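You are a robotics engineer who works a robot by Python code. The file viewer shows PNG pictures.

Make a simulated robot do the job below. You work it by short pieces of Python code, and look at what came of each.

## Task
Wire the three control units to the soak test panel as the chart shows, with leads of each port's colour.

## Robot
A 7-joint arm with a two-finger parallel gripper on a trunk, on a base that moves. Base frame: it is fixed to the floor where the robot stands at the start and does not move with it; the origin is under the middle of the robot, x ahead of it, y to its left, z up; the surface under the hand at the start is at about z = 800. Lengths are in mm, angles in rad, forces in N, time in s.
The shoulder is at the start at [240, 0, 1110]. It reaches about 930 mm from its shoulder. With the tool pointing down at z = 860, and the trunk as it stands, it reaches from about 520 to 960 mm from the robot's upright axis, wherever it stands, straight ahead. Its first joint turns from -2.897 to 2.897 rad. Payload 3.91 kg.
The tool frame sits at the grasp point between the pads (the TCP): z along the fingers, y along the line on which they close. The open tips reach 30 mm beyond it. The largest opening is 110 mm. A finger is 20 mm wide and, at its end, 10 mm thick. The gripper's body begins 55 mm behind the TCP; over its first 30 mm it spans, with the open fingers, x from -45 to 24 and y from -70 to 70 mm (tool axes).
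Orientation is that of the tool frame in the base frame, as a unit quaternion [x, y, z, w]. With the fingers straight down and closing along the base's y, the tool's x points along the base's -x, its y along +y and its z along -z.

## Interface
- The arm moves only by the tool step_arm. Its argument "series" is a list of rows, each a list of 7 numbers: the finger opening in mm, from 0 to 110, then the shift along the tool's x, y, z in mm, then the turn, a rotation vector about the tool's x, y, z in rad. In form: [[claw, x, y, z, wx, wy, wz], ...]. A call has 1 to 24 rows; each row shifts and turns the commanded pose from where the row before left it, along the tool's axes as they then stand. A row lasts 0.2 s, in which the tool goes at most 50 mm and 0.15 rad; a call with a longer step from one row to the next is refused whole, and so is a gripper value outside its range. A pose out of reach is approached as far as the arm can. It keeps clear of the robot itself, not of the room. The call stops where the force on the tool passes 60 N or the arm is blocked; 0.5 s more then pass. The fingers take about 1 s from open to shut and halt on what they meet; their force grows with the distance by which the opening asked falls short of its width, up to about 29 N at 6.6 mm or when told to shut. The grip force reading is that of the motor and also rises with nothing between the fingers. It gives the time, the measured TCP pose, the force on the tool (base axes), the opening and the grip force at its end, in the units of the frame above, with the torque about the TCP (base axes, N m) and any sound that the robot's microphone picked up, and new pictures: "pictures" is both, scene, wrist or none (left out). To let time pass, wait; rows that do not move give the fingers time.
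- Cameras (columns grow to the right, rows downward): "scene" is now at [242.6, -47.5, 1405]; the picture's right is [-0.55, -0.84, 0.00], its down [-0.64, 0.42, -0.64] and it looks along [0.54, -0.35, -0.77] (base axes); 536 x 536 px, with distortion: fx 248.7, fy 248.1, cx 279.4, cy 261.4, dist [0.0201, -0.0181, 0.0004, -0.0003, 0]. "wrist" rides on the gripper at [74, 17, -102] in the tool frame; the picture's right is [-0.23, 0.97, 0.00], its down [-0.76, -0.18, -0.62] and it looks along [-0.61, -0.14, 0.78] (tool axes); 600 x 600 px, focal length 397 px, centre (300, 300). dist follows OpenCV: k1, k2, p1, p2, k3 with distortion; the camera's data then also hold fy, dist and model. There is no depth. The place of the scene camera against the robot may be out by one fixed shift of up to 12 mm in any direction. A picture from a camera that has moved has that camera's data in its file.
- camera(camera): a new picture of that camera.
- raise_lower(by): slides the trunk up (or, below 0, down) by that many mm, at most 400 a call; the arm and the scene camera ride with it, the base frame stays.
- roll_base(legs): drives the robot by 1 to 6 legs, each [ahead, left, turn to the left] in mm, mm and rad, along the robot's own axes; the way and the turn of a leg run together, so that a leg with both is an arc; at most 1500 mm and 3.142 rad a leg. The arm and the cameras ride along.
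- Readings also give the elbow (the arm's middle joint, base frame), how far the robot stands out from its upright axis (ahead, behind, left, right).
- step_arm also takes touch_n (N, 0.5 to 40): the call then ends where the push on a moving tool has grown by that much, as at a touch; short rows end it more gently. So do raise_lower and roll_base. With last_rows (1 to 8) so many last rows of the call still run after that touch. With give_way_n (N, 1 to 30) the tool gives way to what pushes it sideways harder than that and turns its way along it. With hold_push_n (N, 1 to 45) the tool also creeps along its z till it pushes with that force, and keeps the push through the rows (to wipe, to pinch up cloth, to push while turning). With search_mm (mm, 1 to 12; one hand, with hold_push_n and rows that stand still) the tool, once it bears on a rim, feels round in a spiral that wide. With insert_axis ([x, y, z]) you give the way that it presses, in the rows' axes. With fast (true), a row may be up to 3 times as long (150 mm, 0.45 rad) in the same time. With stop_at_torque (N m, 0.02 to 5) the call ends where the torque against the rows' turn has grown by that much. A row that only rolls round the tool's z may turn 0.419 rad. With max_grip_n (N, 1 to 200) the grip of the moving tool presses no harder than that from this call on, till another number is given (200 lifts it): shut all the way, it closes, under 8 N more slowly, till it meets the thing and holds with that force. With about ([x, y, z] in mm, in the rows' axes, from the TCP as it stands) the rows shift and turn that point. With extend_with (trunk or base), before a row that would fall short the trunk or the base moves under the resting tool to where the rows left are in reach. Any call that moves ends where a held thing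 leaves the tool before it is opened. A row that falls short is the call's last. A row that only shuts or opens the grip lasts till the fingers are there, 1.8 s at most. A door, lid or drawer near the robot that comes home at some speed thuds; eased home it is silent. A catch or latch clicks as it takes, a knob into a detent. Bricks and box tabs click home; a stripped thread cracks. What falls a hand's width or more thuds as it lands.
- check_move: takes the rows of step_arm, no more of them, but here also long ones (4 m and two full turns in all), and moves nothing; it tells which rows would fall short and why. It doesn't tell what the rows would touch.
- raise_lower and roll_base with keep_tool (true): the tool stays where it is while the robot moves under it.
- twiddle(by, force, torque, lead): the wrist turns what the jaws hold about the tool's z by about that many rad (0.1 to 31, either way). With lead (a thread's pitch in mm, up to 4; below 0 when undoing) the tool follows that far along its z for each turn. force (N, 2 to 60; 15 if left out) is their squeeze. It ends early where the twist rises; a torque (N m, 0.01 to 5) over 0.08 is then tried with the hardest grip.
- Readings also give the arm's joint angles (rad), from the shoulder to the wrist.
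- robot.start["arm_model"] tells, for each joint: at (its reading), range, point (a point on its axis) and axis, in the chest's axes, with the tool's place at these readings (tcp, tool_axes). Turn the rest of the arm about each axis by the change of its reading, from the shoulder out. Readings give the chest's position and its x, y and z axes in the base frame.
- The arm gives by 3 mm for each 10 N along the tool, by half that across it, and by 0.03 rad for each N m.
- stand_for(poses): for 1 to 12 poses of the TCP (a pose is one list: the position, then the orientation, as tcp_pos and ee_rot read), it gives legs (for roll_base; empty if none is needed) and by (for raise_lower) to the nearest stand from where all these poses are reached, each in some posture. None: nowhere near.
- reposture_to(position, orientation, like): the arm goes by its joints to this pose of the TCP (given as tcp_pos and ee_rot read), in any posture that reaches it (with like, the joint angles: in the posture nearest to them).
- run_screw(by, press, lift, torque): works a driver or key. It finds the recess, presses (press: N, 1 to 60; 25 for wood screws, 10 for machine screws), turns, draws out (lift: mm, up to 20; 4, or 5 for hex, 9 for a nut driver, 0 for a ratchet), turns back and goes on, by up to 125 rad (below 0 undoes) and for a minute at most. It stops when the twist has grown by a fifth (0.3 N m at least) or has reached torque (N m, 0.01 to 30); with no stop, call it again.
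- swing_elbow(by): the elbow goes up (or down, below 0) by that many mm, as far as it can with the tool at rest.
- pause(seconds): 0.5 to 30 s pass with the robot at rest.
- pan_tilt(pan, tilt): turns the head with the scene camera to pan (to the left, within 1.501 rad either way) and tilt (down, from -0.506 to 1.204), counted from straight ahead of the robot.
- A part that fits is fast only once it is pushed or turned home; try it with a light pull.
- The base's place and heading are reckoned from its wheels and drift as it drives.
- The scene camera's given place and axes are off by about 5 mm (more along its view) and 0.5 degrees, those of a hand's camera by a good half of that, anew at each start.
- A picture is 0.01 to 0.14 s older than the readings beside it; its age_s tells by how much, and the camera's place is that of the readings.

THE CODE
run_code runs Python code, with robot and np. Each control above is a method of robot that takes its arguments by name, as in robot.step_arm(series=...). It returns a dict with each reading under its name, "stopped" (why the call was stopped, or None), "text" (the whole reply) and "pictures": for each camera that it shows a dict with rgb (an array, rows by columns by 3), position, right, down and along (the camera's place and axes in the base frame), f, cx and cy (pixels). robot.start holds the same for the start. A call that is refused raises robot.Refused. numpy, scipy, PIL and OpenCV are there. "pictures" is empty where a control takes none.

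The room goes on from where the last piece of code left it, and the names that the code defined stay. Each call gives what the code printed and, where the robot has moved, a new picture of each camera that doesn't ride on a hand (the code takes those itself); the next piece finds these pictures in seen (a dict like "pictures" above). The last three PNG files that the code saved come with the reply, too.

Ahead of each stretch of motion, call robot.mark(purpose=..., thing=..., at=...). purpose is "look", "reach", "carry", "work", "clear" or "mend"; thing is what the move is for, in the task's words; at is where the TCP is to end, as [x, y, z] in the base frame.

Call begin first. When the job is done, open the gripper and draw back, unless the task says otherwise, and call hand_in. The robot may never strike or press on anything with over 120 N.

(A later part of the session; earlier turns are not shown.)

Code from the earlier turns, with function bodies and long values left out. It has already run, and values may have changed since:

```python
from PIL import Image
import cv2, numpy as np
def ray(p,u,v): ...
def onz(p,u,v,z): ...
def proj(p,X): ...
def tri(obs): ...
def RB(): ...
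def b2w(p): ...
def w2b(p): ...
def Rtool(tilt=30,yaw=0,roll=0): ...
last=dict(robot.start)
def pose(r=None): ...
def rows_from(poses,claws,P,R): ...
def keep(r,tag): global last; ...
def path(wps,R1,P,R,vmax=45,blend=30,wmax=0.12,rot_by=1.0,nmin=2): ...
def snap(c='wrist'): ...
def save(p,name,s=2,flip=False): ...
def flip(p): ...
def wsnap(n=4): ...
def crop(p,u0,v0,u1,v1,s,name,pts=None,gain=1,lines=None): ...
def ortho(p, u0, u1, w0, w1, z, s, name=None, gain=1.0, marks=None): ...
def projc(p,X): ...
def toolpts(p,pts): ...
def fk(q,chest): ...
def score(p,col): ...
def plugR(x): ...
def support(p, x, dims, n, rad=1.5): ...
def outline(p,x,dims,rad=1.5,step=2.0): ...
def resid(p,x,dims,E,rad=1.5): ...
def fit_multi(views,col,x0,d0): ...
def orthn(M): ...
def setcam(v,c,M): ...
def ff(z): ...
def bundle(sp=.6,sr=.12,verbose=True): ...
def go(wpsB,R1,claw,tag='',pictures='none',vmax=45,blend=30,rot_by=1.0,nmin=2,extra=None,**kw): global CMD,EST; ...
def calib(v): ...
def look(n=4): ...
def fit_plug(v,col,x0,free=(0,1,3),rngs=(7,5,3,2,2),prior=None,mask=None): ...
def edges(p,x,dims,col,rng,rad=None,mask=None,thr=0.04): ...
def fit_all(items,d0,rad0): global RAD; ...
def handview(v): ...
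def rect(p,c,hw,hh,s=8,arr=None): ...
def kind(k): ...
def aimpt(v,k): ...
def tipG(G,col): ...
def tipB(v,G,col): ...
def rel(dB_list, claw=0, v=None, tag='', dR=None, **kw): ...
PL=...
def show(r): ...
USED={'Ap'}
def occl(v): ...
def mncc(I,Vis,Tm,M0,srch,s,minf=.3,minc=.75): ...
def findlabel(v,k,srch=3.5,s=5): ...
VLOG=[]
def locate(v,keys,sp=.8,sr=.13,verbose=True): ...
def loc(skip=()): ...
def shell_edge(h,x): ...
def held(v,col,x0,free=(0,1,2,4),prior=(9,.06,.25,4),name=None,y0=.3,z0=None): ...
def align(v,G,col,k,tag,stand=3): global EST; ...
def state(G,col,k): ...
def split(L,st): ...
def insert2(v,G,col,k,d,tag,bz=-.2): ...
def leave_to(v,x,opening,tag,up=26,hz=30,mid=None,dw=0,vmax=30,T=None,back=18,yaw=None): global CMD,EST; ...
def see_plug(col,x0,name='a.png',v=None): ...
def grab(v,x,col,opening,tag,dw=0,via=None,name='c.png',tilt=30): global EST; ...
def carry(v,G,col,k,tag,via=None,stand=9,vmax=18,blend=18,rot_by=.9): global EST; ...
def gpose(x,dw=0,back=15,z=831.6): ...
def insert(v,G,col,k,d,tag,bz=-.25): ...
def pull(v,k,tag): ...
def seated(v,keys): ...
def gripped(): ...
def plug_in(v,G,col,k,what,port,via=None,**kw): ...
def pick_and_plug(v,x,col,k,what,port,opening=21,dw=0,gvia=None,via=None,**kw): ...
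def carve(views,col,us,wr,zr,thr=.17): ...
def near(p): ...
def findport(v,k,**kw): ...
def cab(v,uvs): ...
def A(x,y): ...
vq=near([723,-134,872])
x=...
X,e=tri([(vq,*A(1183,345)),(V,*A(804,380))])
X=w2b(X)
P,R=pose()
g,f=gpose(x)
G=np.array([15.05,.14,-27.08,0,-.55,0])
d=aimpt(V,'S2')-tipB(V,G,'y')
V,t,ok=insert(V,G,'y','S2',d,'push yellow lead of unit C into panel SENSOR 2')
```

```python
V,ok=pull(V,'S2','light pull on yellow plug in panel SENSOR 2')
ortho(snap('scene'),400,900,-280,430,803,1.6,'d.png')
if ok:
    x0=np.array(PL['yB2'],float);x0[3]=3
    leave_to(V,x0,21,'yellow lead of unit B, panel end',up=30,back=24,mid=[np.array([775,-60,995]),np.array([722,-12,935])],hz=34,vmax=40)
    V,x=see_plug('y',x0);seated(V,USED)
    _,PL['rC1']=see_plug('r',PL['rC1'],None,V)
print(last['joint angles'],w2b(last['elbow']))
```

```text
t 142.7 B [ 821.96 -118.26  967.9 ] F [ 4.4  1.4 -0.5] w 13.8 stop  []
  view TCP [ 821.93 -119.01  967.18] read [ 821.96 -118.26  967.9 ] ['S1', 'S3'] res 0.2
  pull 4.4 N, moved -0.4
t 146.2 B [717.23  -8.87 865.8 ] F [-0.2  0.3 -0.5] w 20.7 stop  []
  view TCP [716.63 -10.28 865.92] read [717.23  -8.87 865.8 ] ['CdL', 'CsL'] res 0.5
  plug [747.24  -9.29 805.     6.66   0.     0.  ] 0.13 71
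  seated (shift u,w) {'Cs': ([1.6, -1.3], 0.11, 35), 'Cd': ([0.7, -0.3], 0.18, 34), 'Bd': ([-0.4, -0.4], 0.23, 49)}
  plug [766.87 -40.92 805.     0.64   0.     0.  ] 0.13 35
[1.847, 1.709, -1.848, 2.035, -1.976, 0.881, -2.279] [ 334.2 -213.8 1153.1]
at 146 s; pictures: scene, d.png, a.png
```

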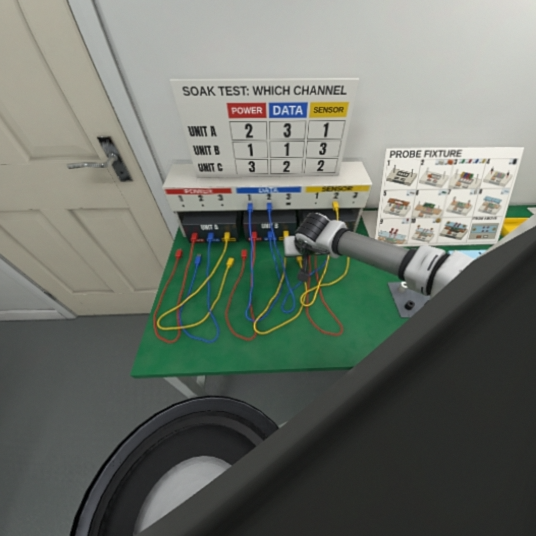

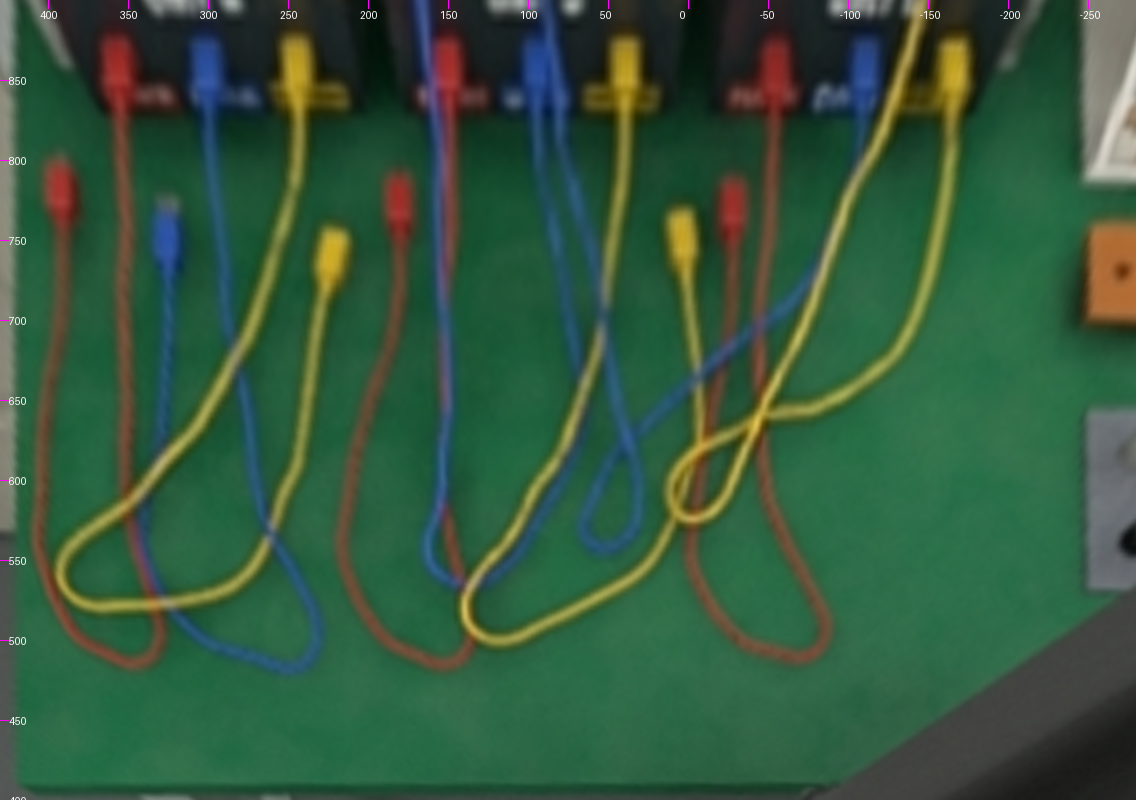

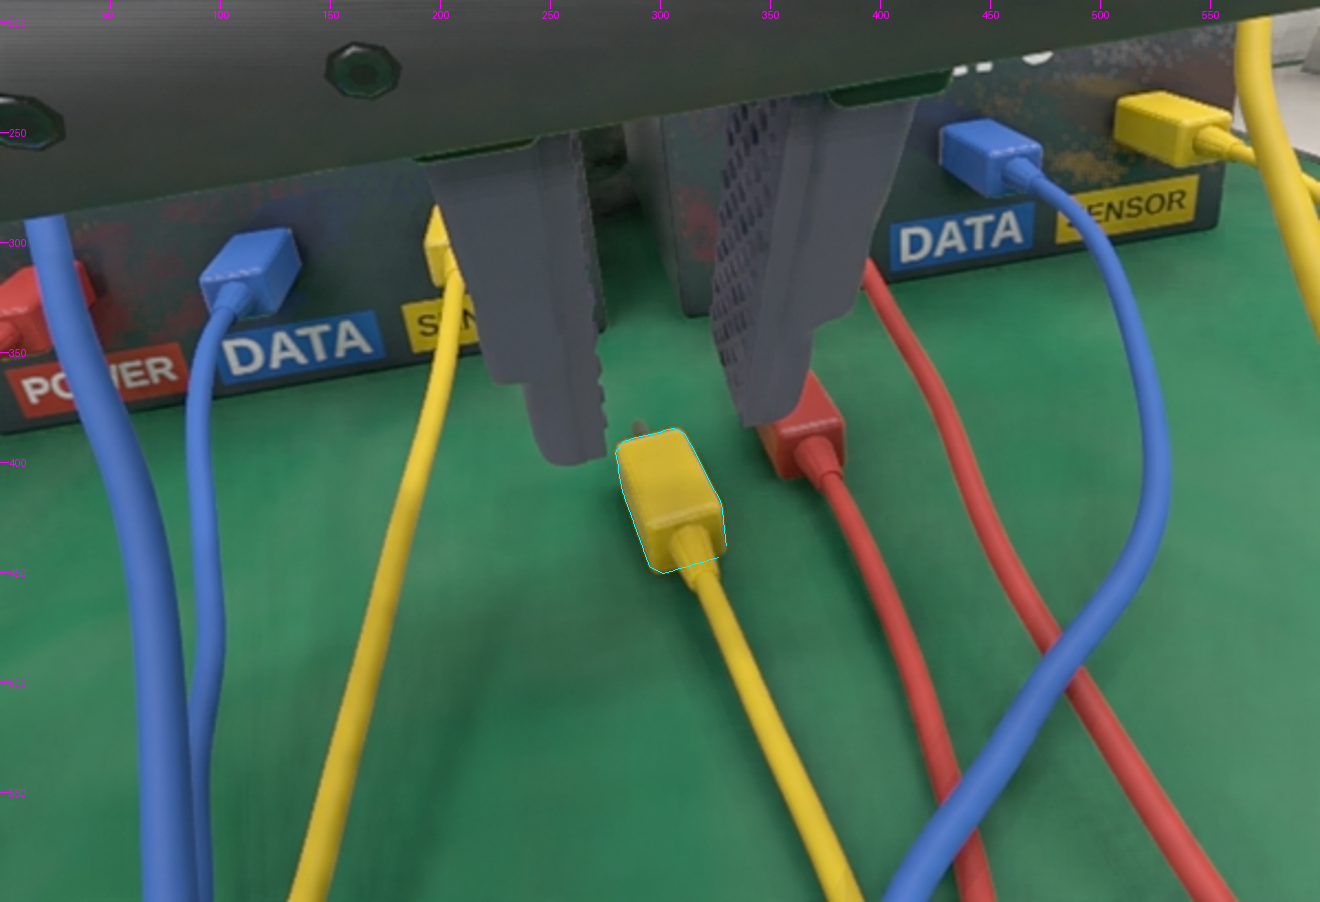

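```python
V,G=grab(V,x,'y',20.7,'yellow lead of unit B, panel end')
if gripped():
    T=np.array([745,-15,985.]);EST=(V['Pe'],V['Re'])
    robot.mark(purpose='carry',thing='yellow lead of unit B to panel SENSOR 3',at=list(b2w([798,-177,967])))
    go([np.array([730,-8,900]),T],Rtool(30,0),0,'lift',vmax=28,blend=35)
    V=loc();G1,e,n=held(V,'y',G,name='b.png');print(G1,e,n)
    crop(V,0,190,600,600,2.2,'a.png',gain=1.4);crop(snap('scene'),140,170,400,380,5,'d.png')
```

```text
t 148.8 B [732.32  -8.51 832.8 ] F [-0.3 -0.8 -1.4] w 13.9 stop  []
  view TCP [731.82  -9.57 832.41] read [732.32  -8.51 832.8 ] ['BdL', 'CdL', 'CsL'] res 0.4
  expected [ 15.39   0.3  -27.39] held [ 14.85   0.19 -25.93   0.    -0.56   0.  ] 0.27 55
t 150.9 B [744.37 -16.65 984.3 ] F [0.2 0.1 0.5] w 13.9 stop  []
  view TCP [744.46 -16.38 984.72] read [744.37 -16.65 984.3 ] ['D3', 'S3'] res 0.3
[ 14.61   0.28 -25.95   0.     1.22   0.  ] 0.32 52
at 151 s; pictures: scene, b.png, a.png, d.png
```

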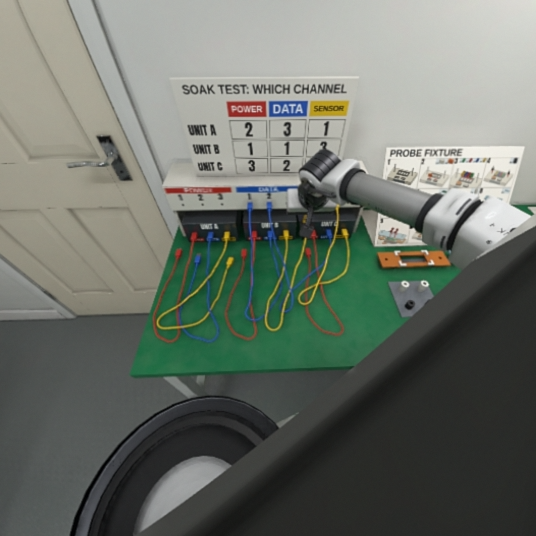

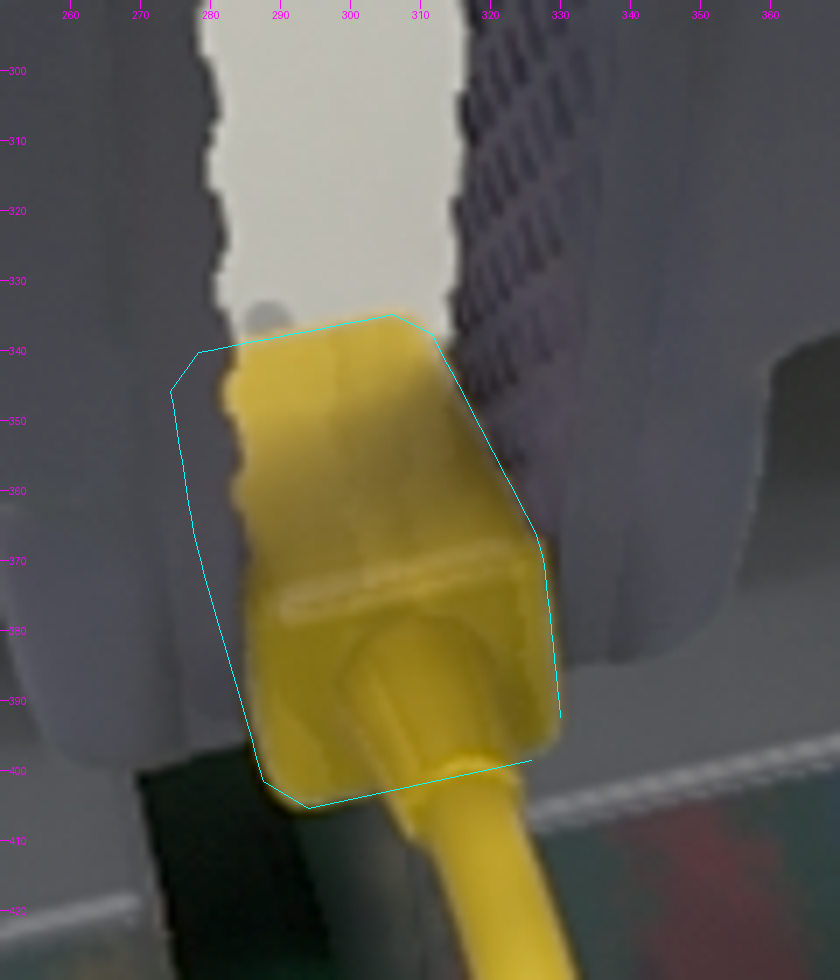

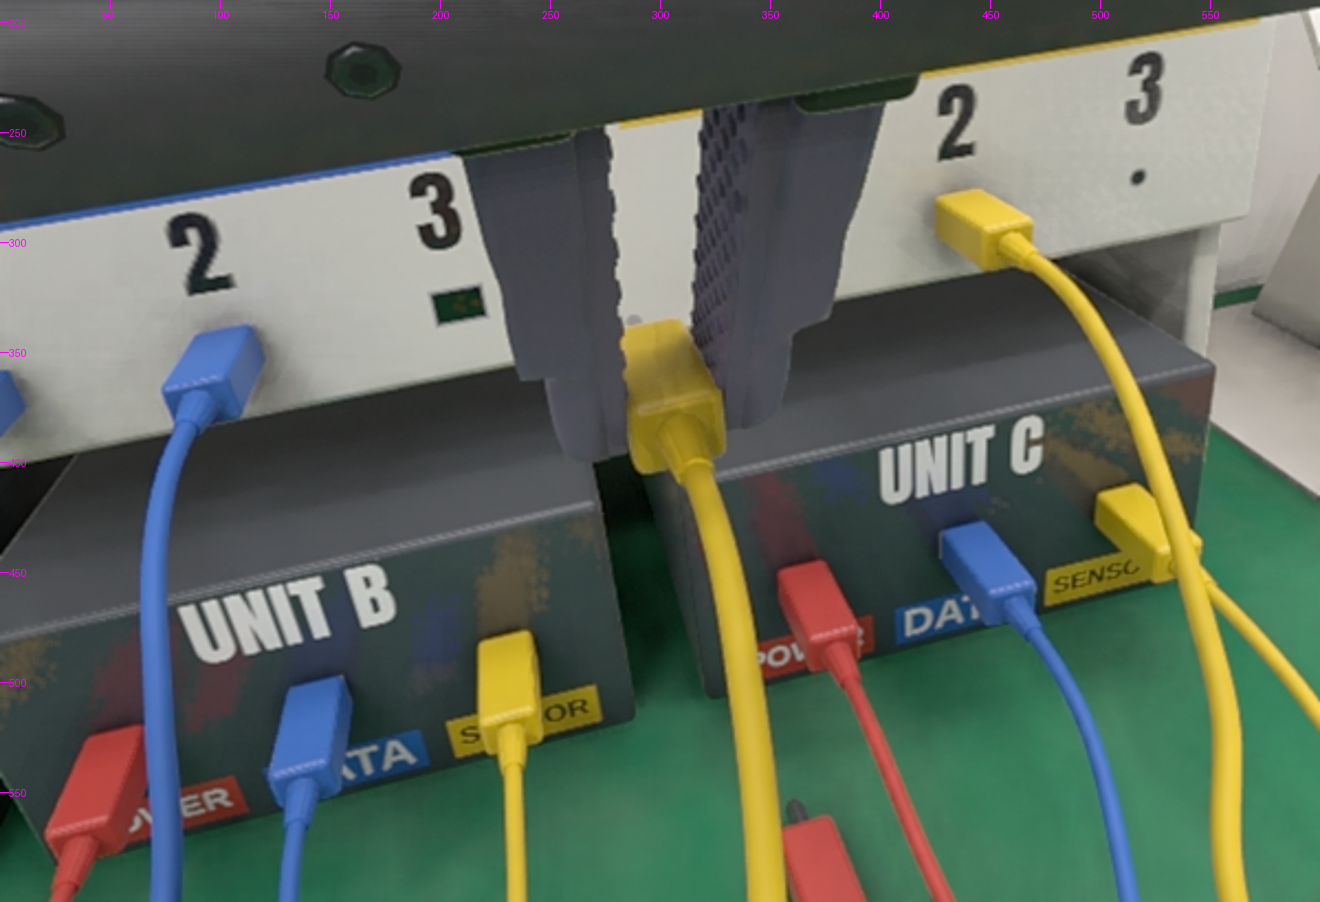

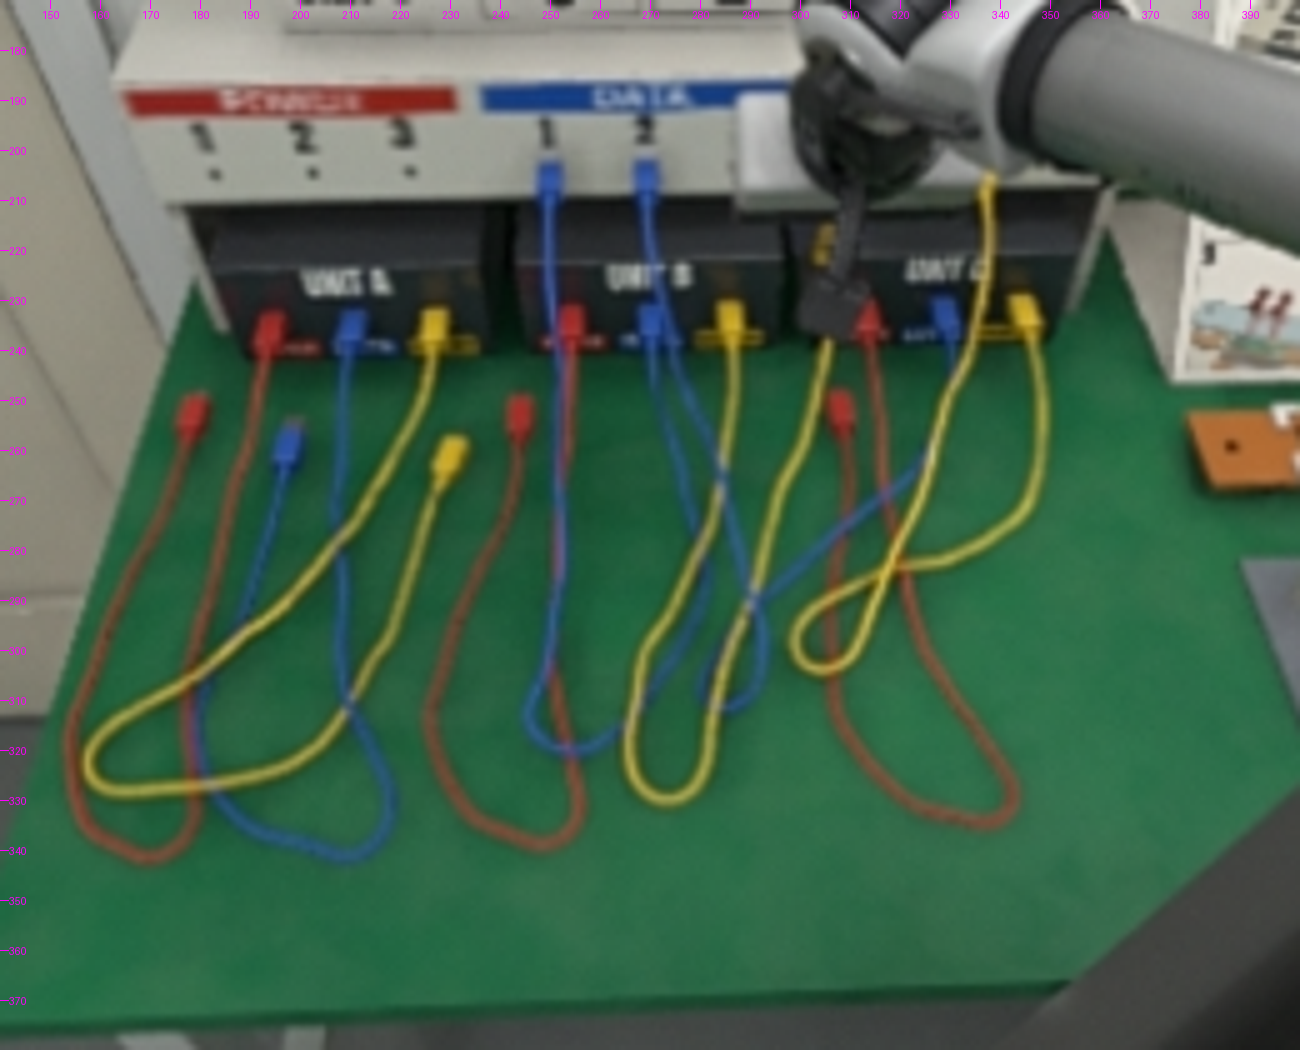

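```python
def plug_in(v,G,col,k,what,port,via=None,**kw):
    v,G2,d=carry(v,G,col,k,what+' plug to '+port,via=via,**kw)
    same=abs(G2[0]-G[0])<.9 and abs(G2[4]-G[4])<2.2 and abs(G2[2]-G[2])<.6
    if same:
        G2=G*.75+G2*.25;d=aimpt(v,k)-tipB(v,G2,col);print('  aim',d)
    if not same or np.abs(d[1:]).max()>2.5 or d[0]<4 or len(v['ports'])<1:
        print('CHECK');return v,G2,d,False
    v,t,ok=insert(v,G2,col,k,d,'push '+what+' plug into '+port)
    return v,G2,d,ok
P,R=pose()
c=robot.check_move(series=rows_from([(b2w([760,-165,990]),Rtool()),(b2w([798,-177,967]),Rtool()),(b2w([829,-177,967]),Rtool())],[0]*3,P,R))['text'];print(c)
if 'every row' in c:
    V,G,d,ok=plug_in(V,G,'y','S3','yellow lead of unit B,','panel SENSOR 3',via=[np.array([758,-165,988])],vmax=32,blend=35);print(ok)
print(last['joint angles'],w2b(last['elbow']))
```

```text
every row is in reach
t 152.8 B [ 798.21 -177.15  967.7 ] F [-0.4  0.1 -0.8] w 13.9 stop  []
  view TCP [ 797.69 -176.93  967.11] read [ 798.21 -177.15  967.7 ] ['S1', 'S3'] res 0.5
  held [ 14.74   0.27 -25.92   0.     1.02   0.  ] 0.35 53
  to port [9.41 0.08 0.71] plug turn [-0.18  1.11 -0.4 ]
  aim [9.32 0.14 0.15]
t 155.3 B [ 823.08 -176.72  967.  ] F [-16.9   3.7   1.7] w 13.9 stop  ['heard: snap']
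  view TCP [ 822.21 -176.61  966.7 ] read [ 823.08 -176.72  967.  ] [] res 0.0
  held [ 14.8    0.28 -25.93   0.    -0.32   0.  ] 0.33 54 tip-port [14.92  0.31 -0.85] gap -1.4
True
[1.761, 1.723, -1.663, 1.388, -1.497, 1.005, -2.951] [ 360.81 -197.7  1161.9 ]
at 155 s; pictures: scene, a.png, b.png
```

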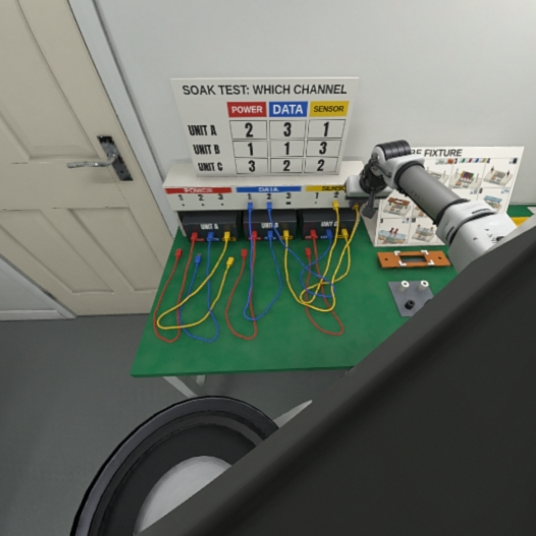

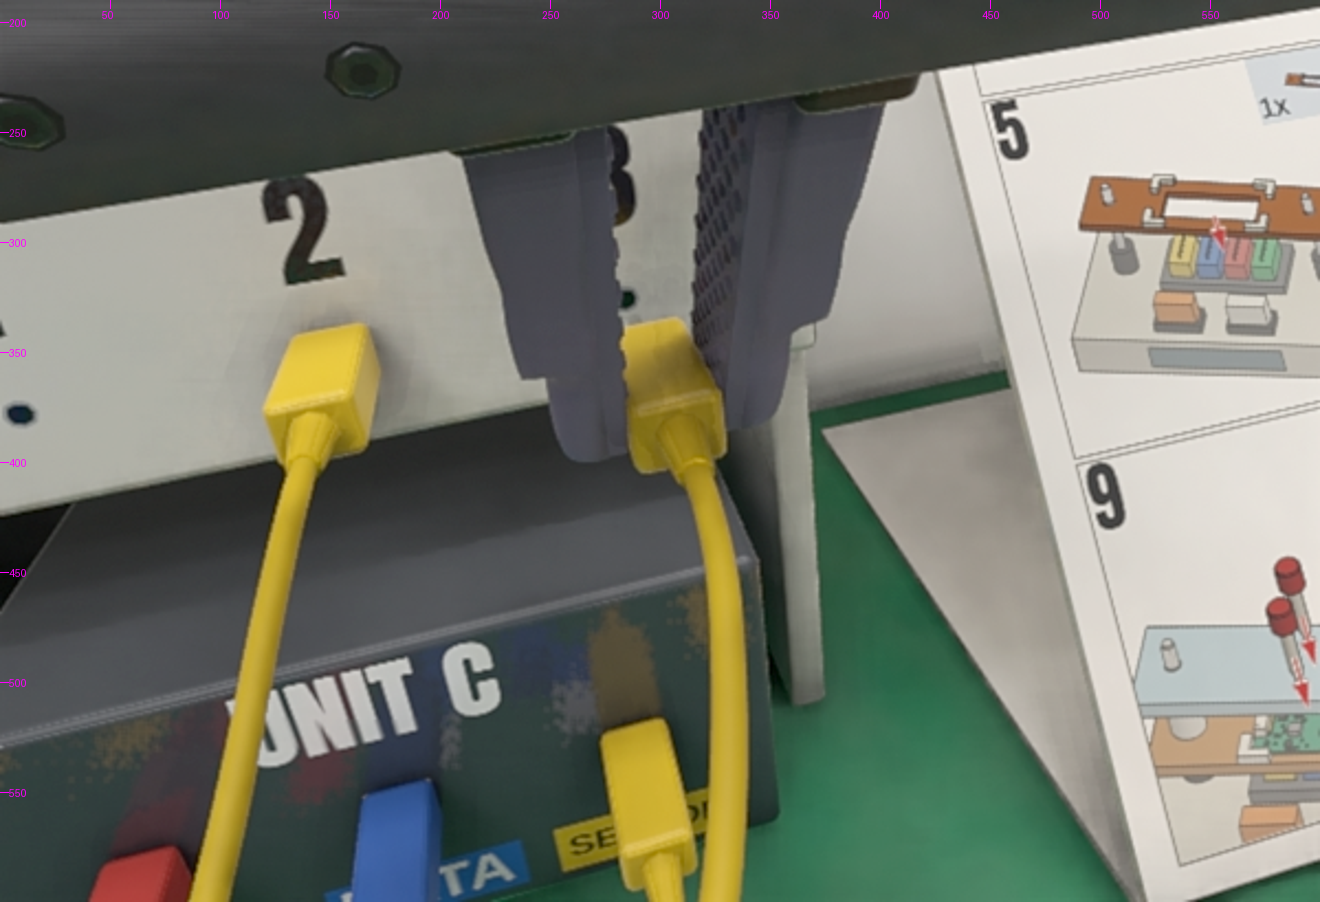

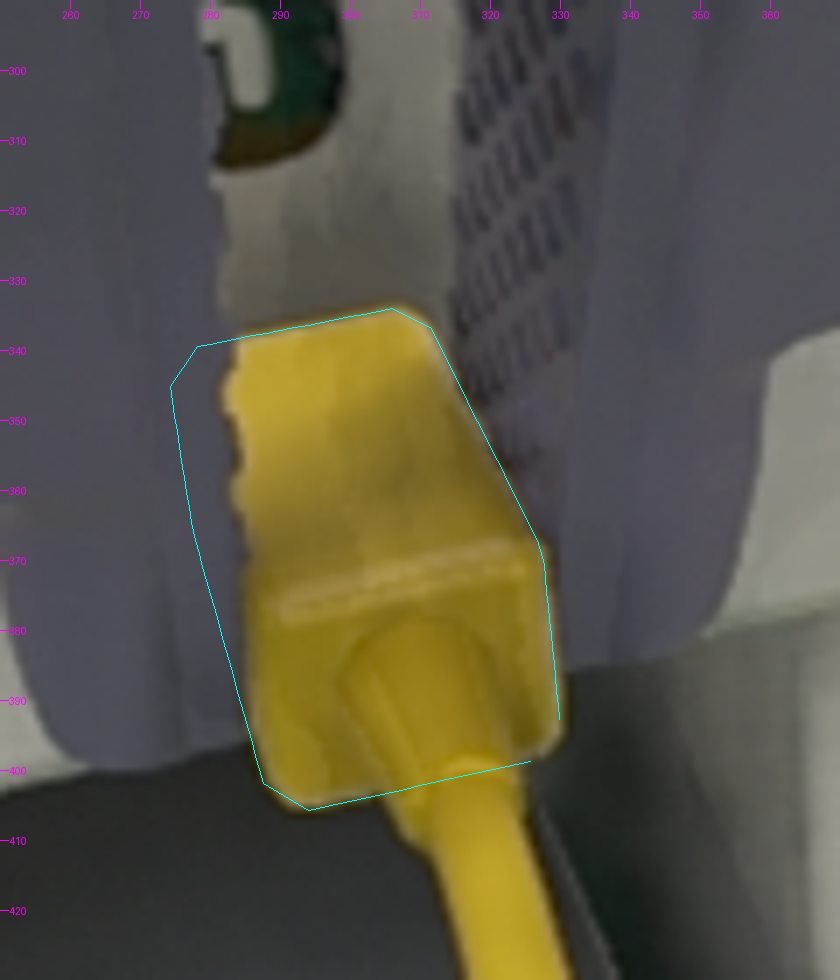

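```python
V,ok=pull(V,'S3','light pull on yellow plug in panel SENSOR 3')
ortho(snap('scene'),400,900,-280,430,803,1.6,'d.png')
if ok:
    leave_to(V,PL['rC1'],20.7,'red lead of unit C, panel end',up=30,back=24,mid=[np.array([780,-100,998]),np.array([738,-30,960])],T=np.array([738,-30,872.]),vmax=40)
    V,x=see_plug('r',PL['rC1']);seated(V,USED)
print(last['joint angles'],w2b(last['elbow']))
```

```text
t 156.4 B [ 820.37 -177.07  966.9 ] F [ 4.5 -0.5  1.2] w 13.9 stop  []
  view TCP [ 820.09 -176.93  966.71] read [ 820.37 -177.07  966.9 ] [] res 0.0
  pull 4.5 N, moved -2.1
[1.777, 1.724, -1.665, 1.414, -1.515, 0.983, -2.934] [ 356.09 -198.21 1162.8 ]
at 156 s; pictures: scene, d.png
```

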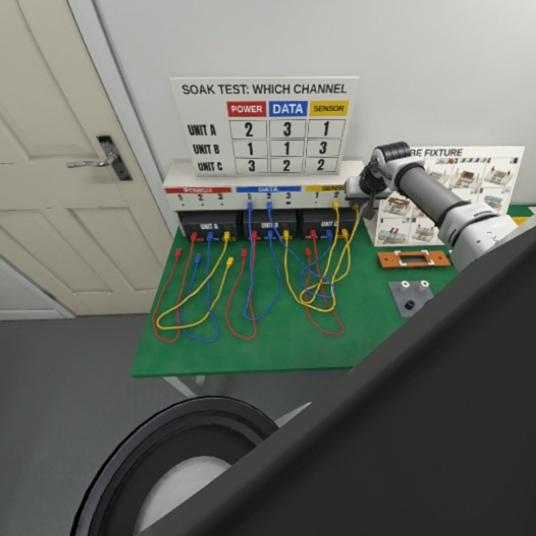

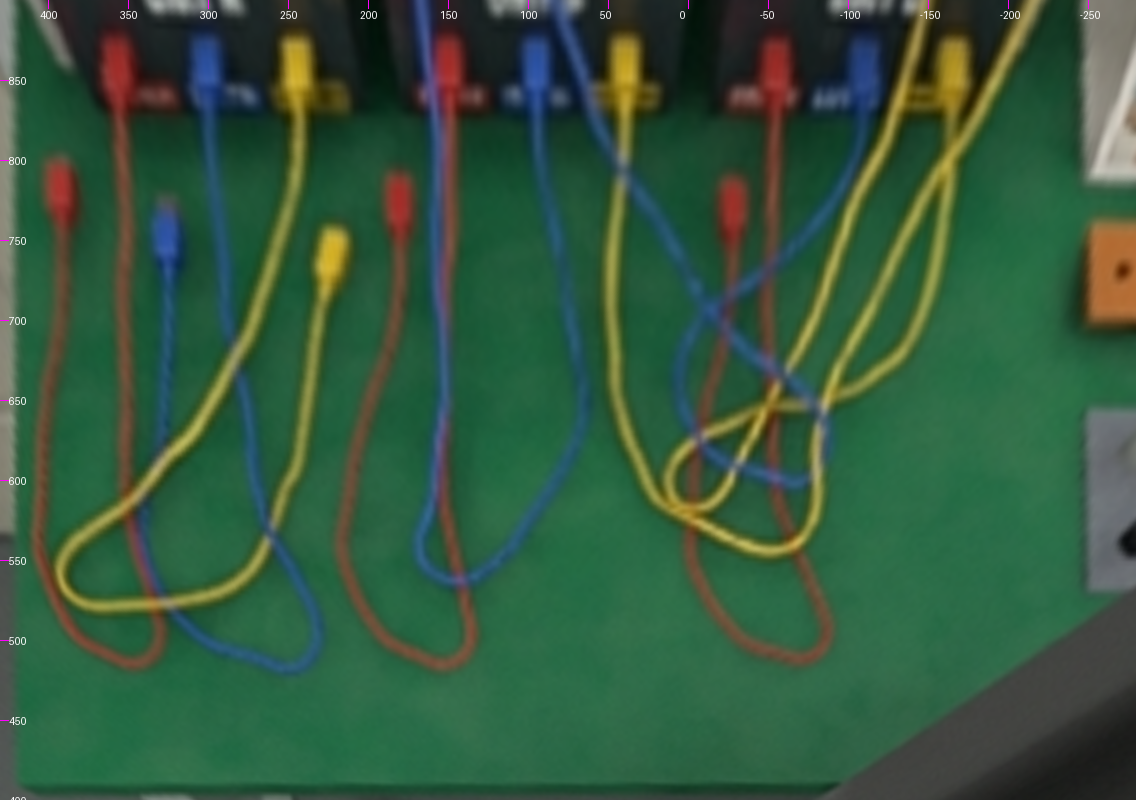

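```python
va,vb=VLOG[-2],VLOG[-1]
seated(va,['S2','Cs']);seated(vb,['S2','Cs'])
a=crop(va,60,250,380,430,3.8,None,gain=1.3);b=crop(vb,60,250,380,430,3.8,None,gain=1.3)
Image.fromarray(np.vstack([np.array(a),np.array(b)])).save('a.png')
print(held(vb,'y',G))
```

```text
seated (shift u,w) {'S2': ([-0.5, 0.1], 0.95, 85)}
  seated (shift u,w) {'S2': ([-1.0, -0.0], 0.83, 84)}
(array([ 14.8 ,   0.28, -25.91,   0.  ,  -0.17,   0.  ]), np.float64(0.43), np.int64(52))
at 156 s; pictures: a.png
```

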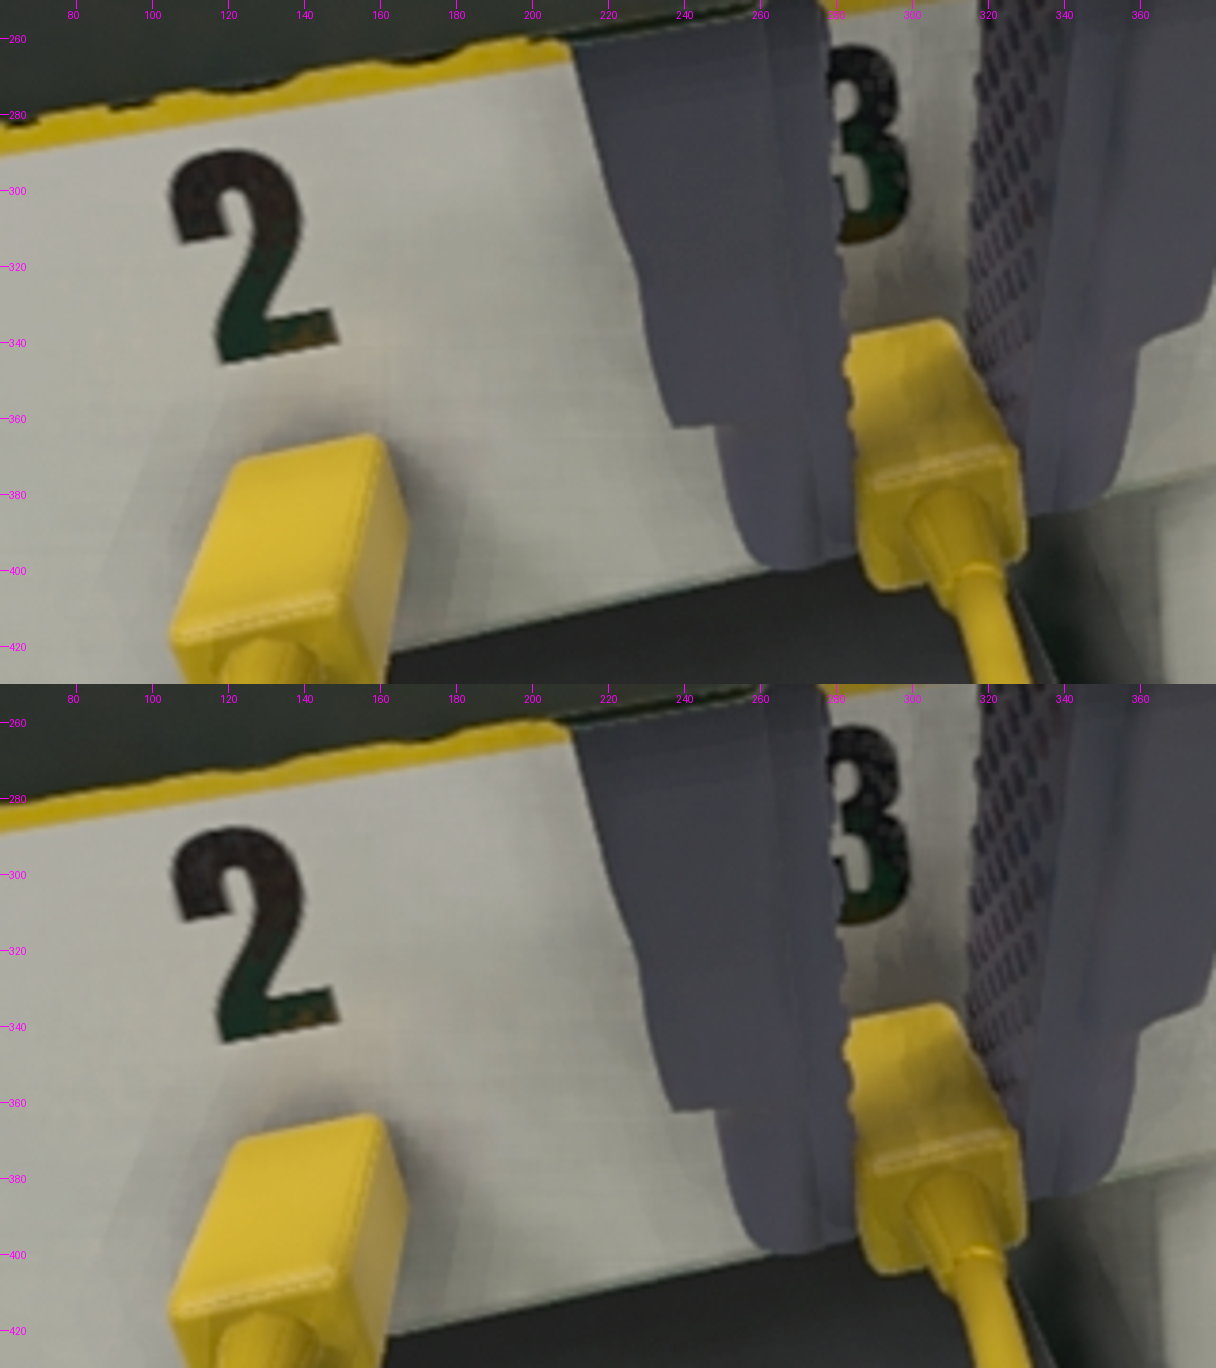

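```python
V['Pe']=V['Pe']+b2w([1,0,0])
leave_to(V,PL['rC1'],20.7,'red lead of unit C, panel end',up=30,back=24,mid=[np.array([780,-100,998]),np.array([742,-30,960])],T=np.array([742,-30,874.]),vmax=40)
V,x=see_plug('r',PL['rC1']);seated(V,USED)
print(last['joint angles'],w2b(last['elbow']))
```

```text
t 160.0 B [740.71 -29.73 874.9 ] F [ 0.2 -0.7  0. ] w 20.8 stop  []
  view TCP [740.33 -30.42 874.92] read [740.71 -29.73 874.9 ] ['CsL'] res 0.3
  plug [766.24 -40.65 805.     0.33   0.     0.  ] 0.2 71
  seated (shift u,w) {'Cs': ([0.9, -0.7], 0.11, 38), 'Cd': ([0.4, -0.1], 0.19, 32), 'Bs': ([-0.4, -0.2], 0.12, 50), 'Bd': ([-1.0, -0.5], 0.22, 50)}
[1.822, 1.731, -1.836, 1.941, -1.892, 0.867, -2.332] [ 339.57 -206.45 1159.6 ]
at 160 s; pictures: scene, a.png
```

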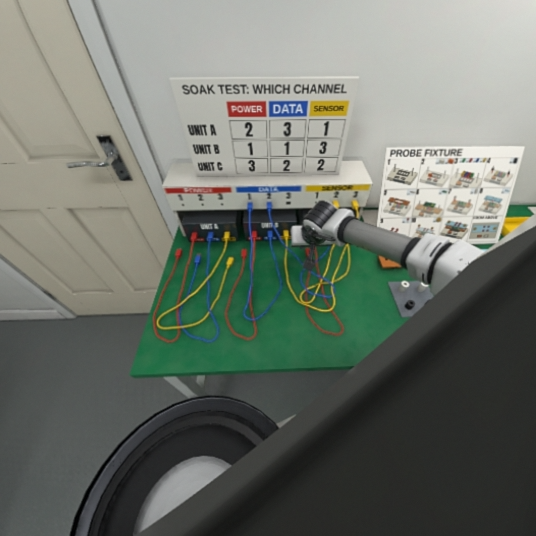

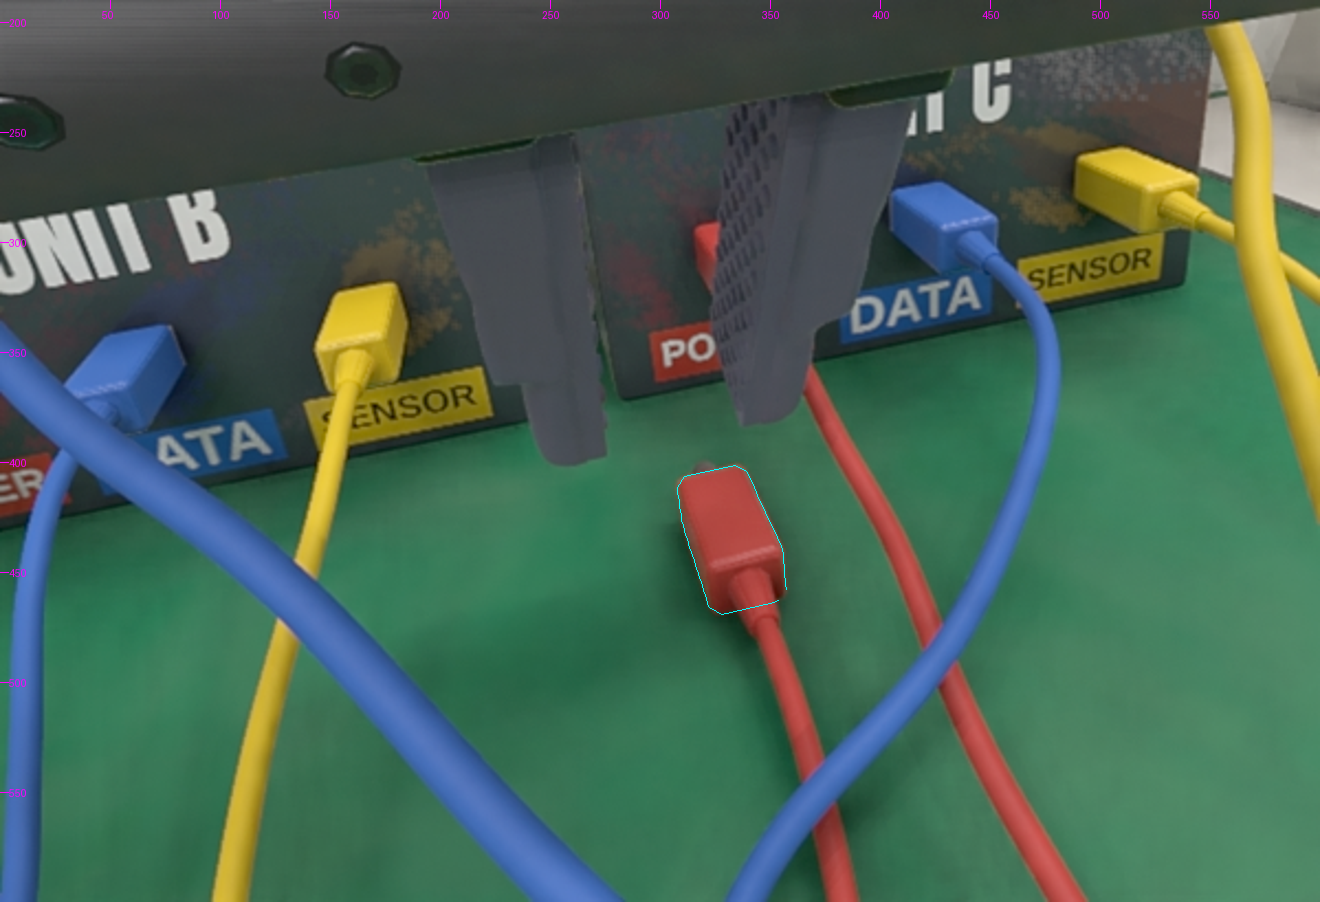

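```python
g,f=gpose(x)
V,G=grab(V,x,'r',21,'red lead of unit C, panel end',via=[np.array([748,-31,851]),np.array([g[0]-1.5,g[1]-.5,849])])
if gripped():
    T=np.array([748,-15,985.]);EST=(V['Pe'],V['Re'])
    robot.mark(purpose='carry',thing='red lead of unit C to panel POWER 3',at=list(b2w([802,223,967])))
    go([np.array([750,-38,900]),T],Rtool(30,0),0,'lift',vmax=26,blend=35)
    V=loc();G1,e,n=held(V,'r',G,name='b.png');print(G1,e,n)
    crop(V,0,190,600,600,2.2,'a.png',gain=1.4);crop(snap('scene'),140,170,400,380,5,'d.png')
```

```text
t 163.3 B [751.24 -39.6  832.8 ] F [-0.5 -0.2  0.4] w 13.9 stop  []
  view TCP [750.41 -40.07 832.28] read [751.24 -39.6  832.8 ] ['CsL'] res 0.3
  expected [ 15.8   0.3 -27.3] held [ 16.19   0.16 -26.86   0.    -0.15   0.  ] 0.2 49
t 165.4 B [749.49 -14.48 984.9 ] F [ 0.1 -0.3  0.2] w 13.9 stop  []
  view TCP [749.41 -14.89 985.26] read [749.49 -14.48 984.9 ] ['D3'] res 0.1
[ 16.1    0.3  -26.88   0.     1.67   0.  ] 0.25 46
at 166 s; pictures: scene, b.png, a.png, d.png
```

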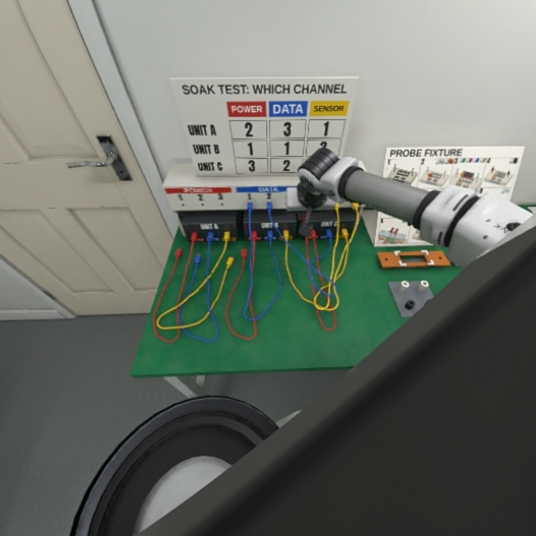

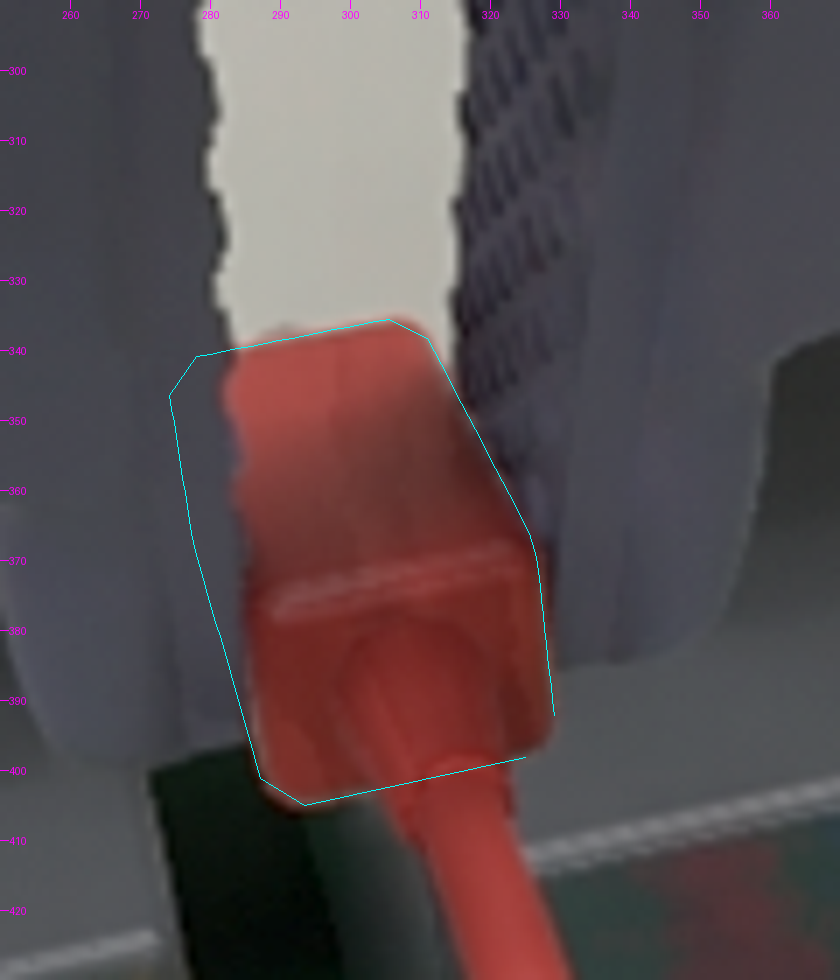

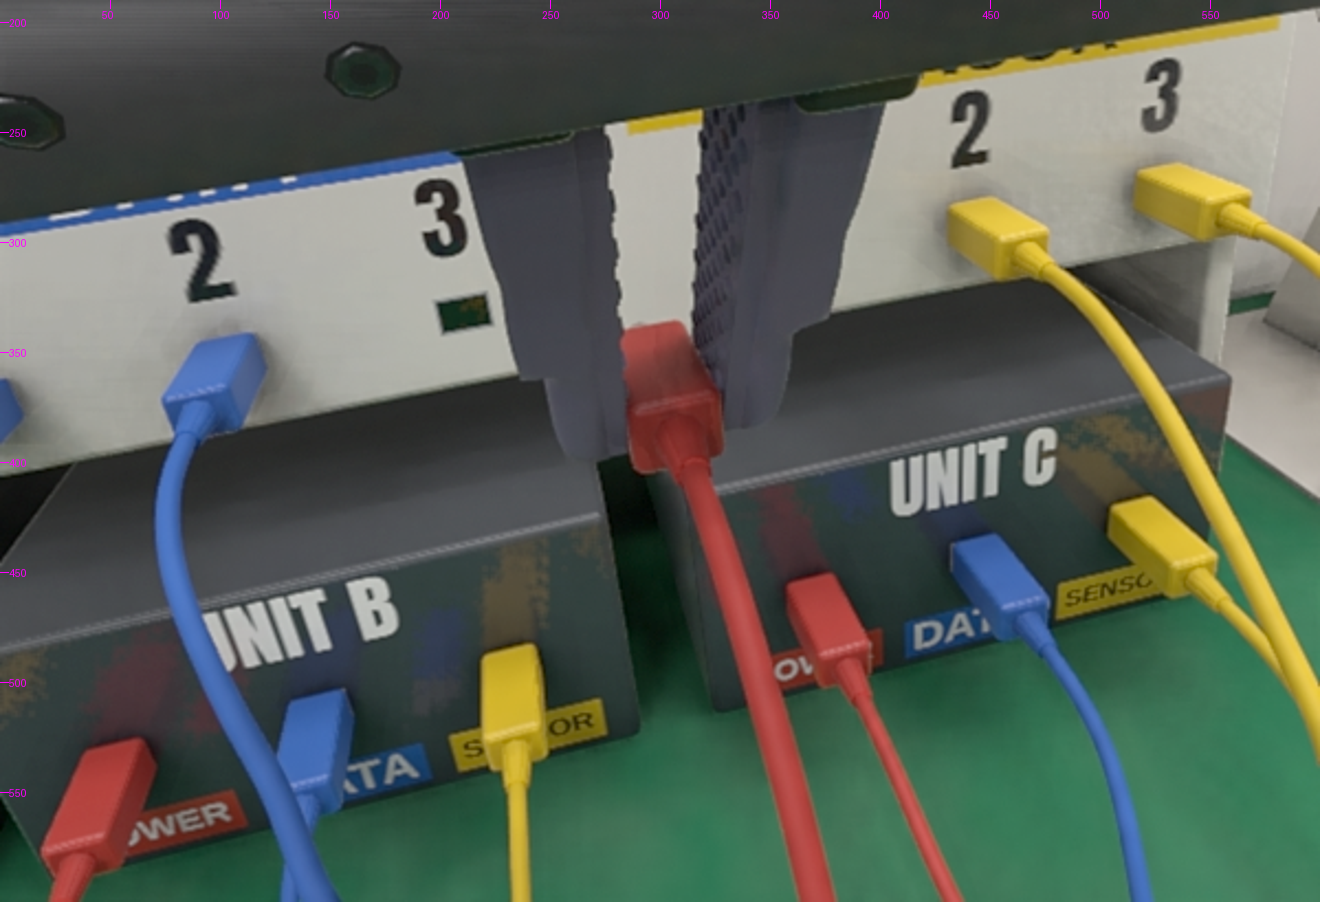

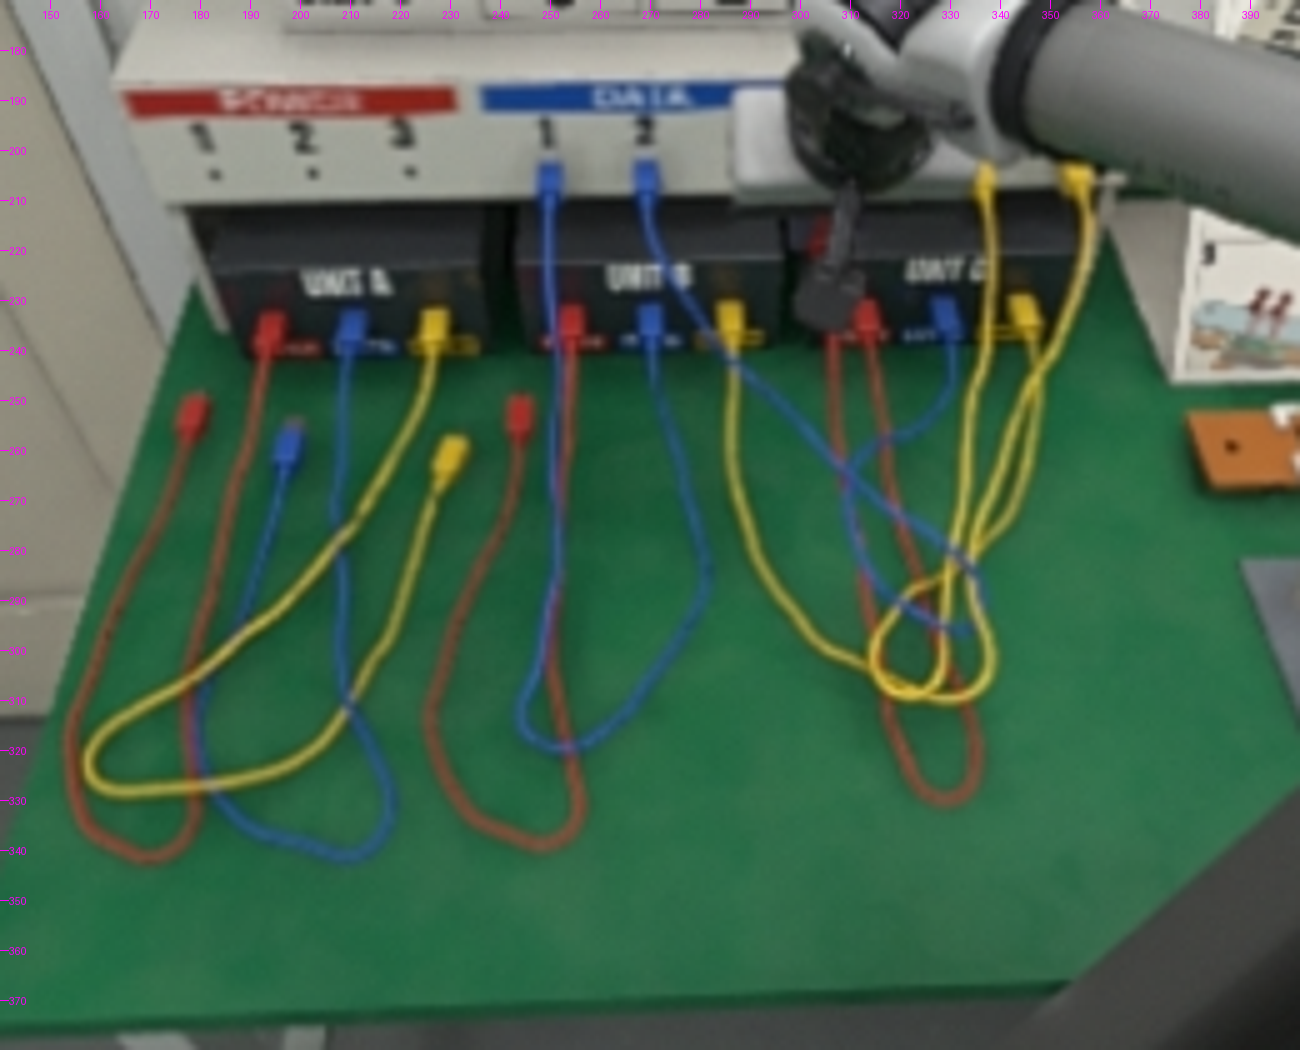

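```python
V,G,d,ok=plug_in(V,G,'r','P3','red lead of unit C,','panel POWER 3',via=[np.array([752,100,992]),np.array([762,212,984])],vmax=28,blend=35);print(ok)
crop(snap('scene'),140,170,400,380,5,'d.png')
print(last['joint angles'],w2b(last['elbow']))
```

```text
t 168.7 B [799.47 222.85 967.6 ] F [-0.4 -0.3 -0.1] w 13.9 stop  []
  view TCP [799.04 223.22 968.03] read [799.47 222.85 967.6 ] ['P1', 'P2', 'P3'] res 0.7
  held [ 15.99   0.26 -26.8    0.     2.39   0.  ] 0.38 41
  to port [11.25 -0.6   0.92] plug turn [0.38 2.3  0.2 ]
CHECK
False
[1.241, 1.84, -1.696, 1.801, -1.829, 1.159, -1.93] [ 494.04  -73.28 1200.4 ]
at 169 s; pictures: scene, b.png, a.png, d.png
```

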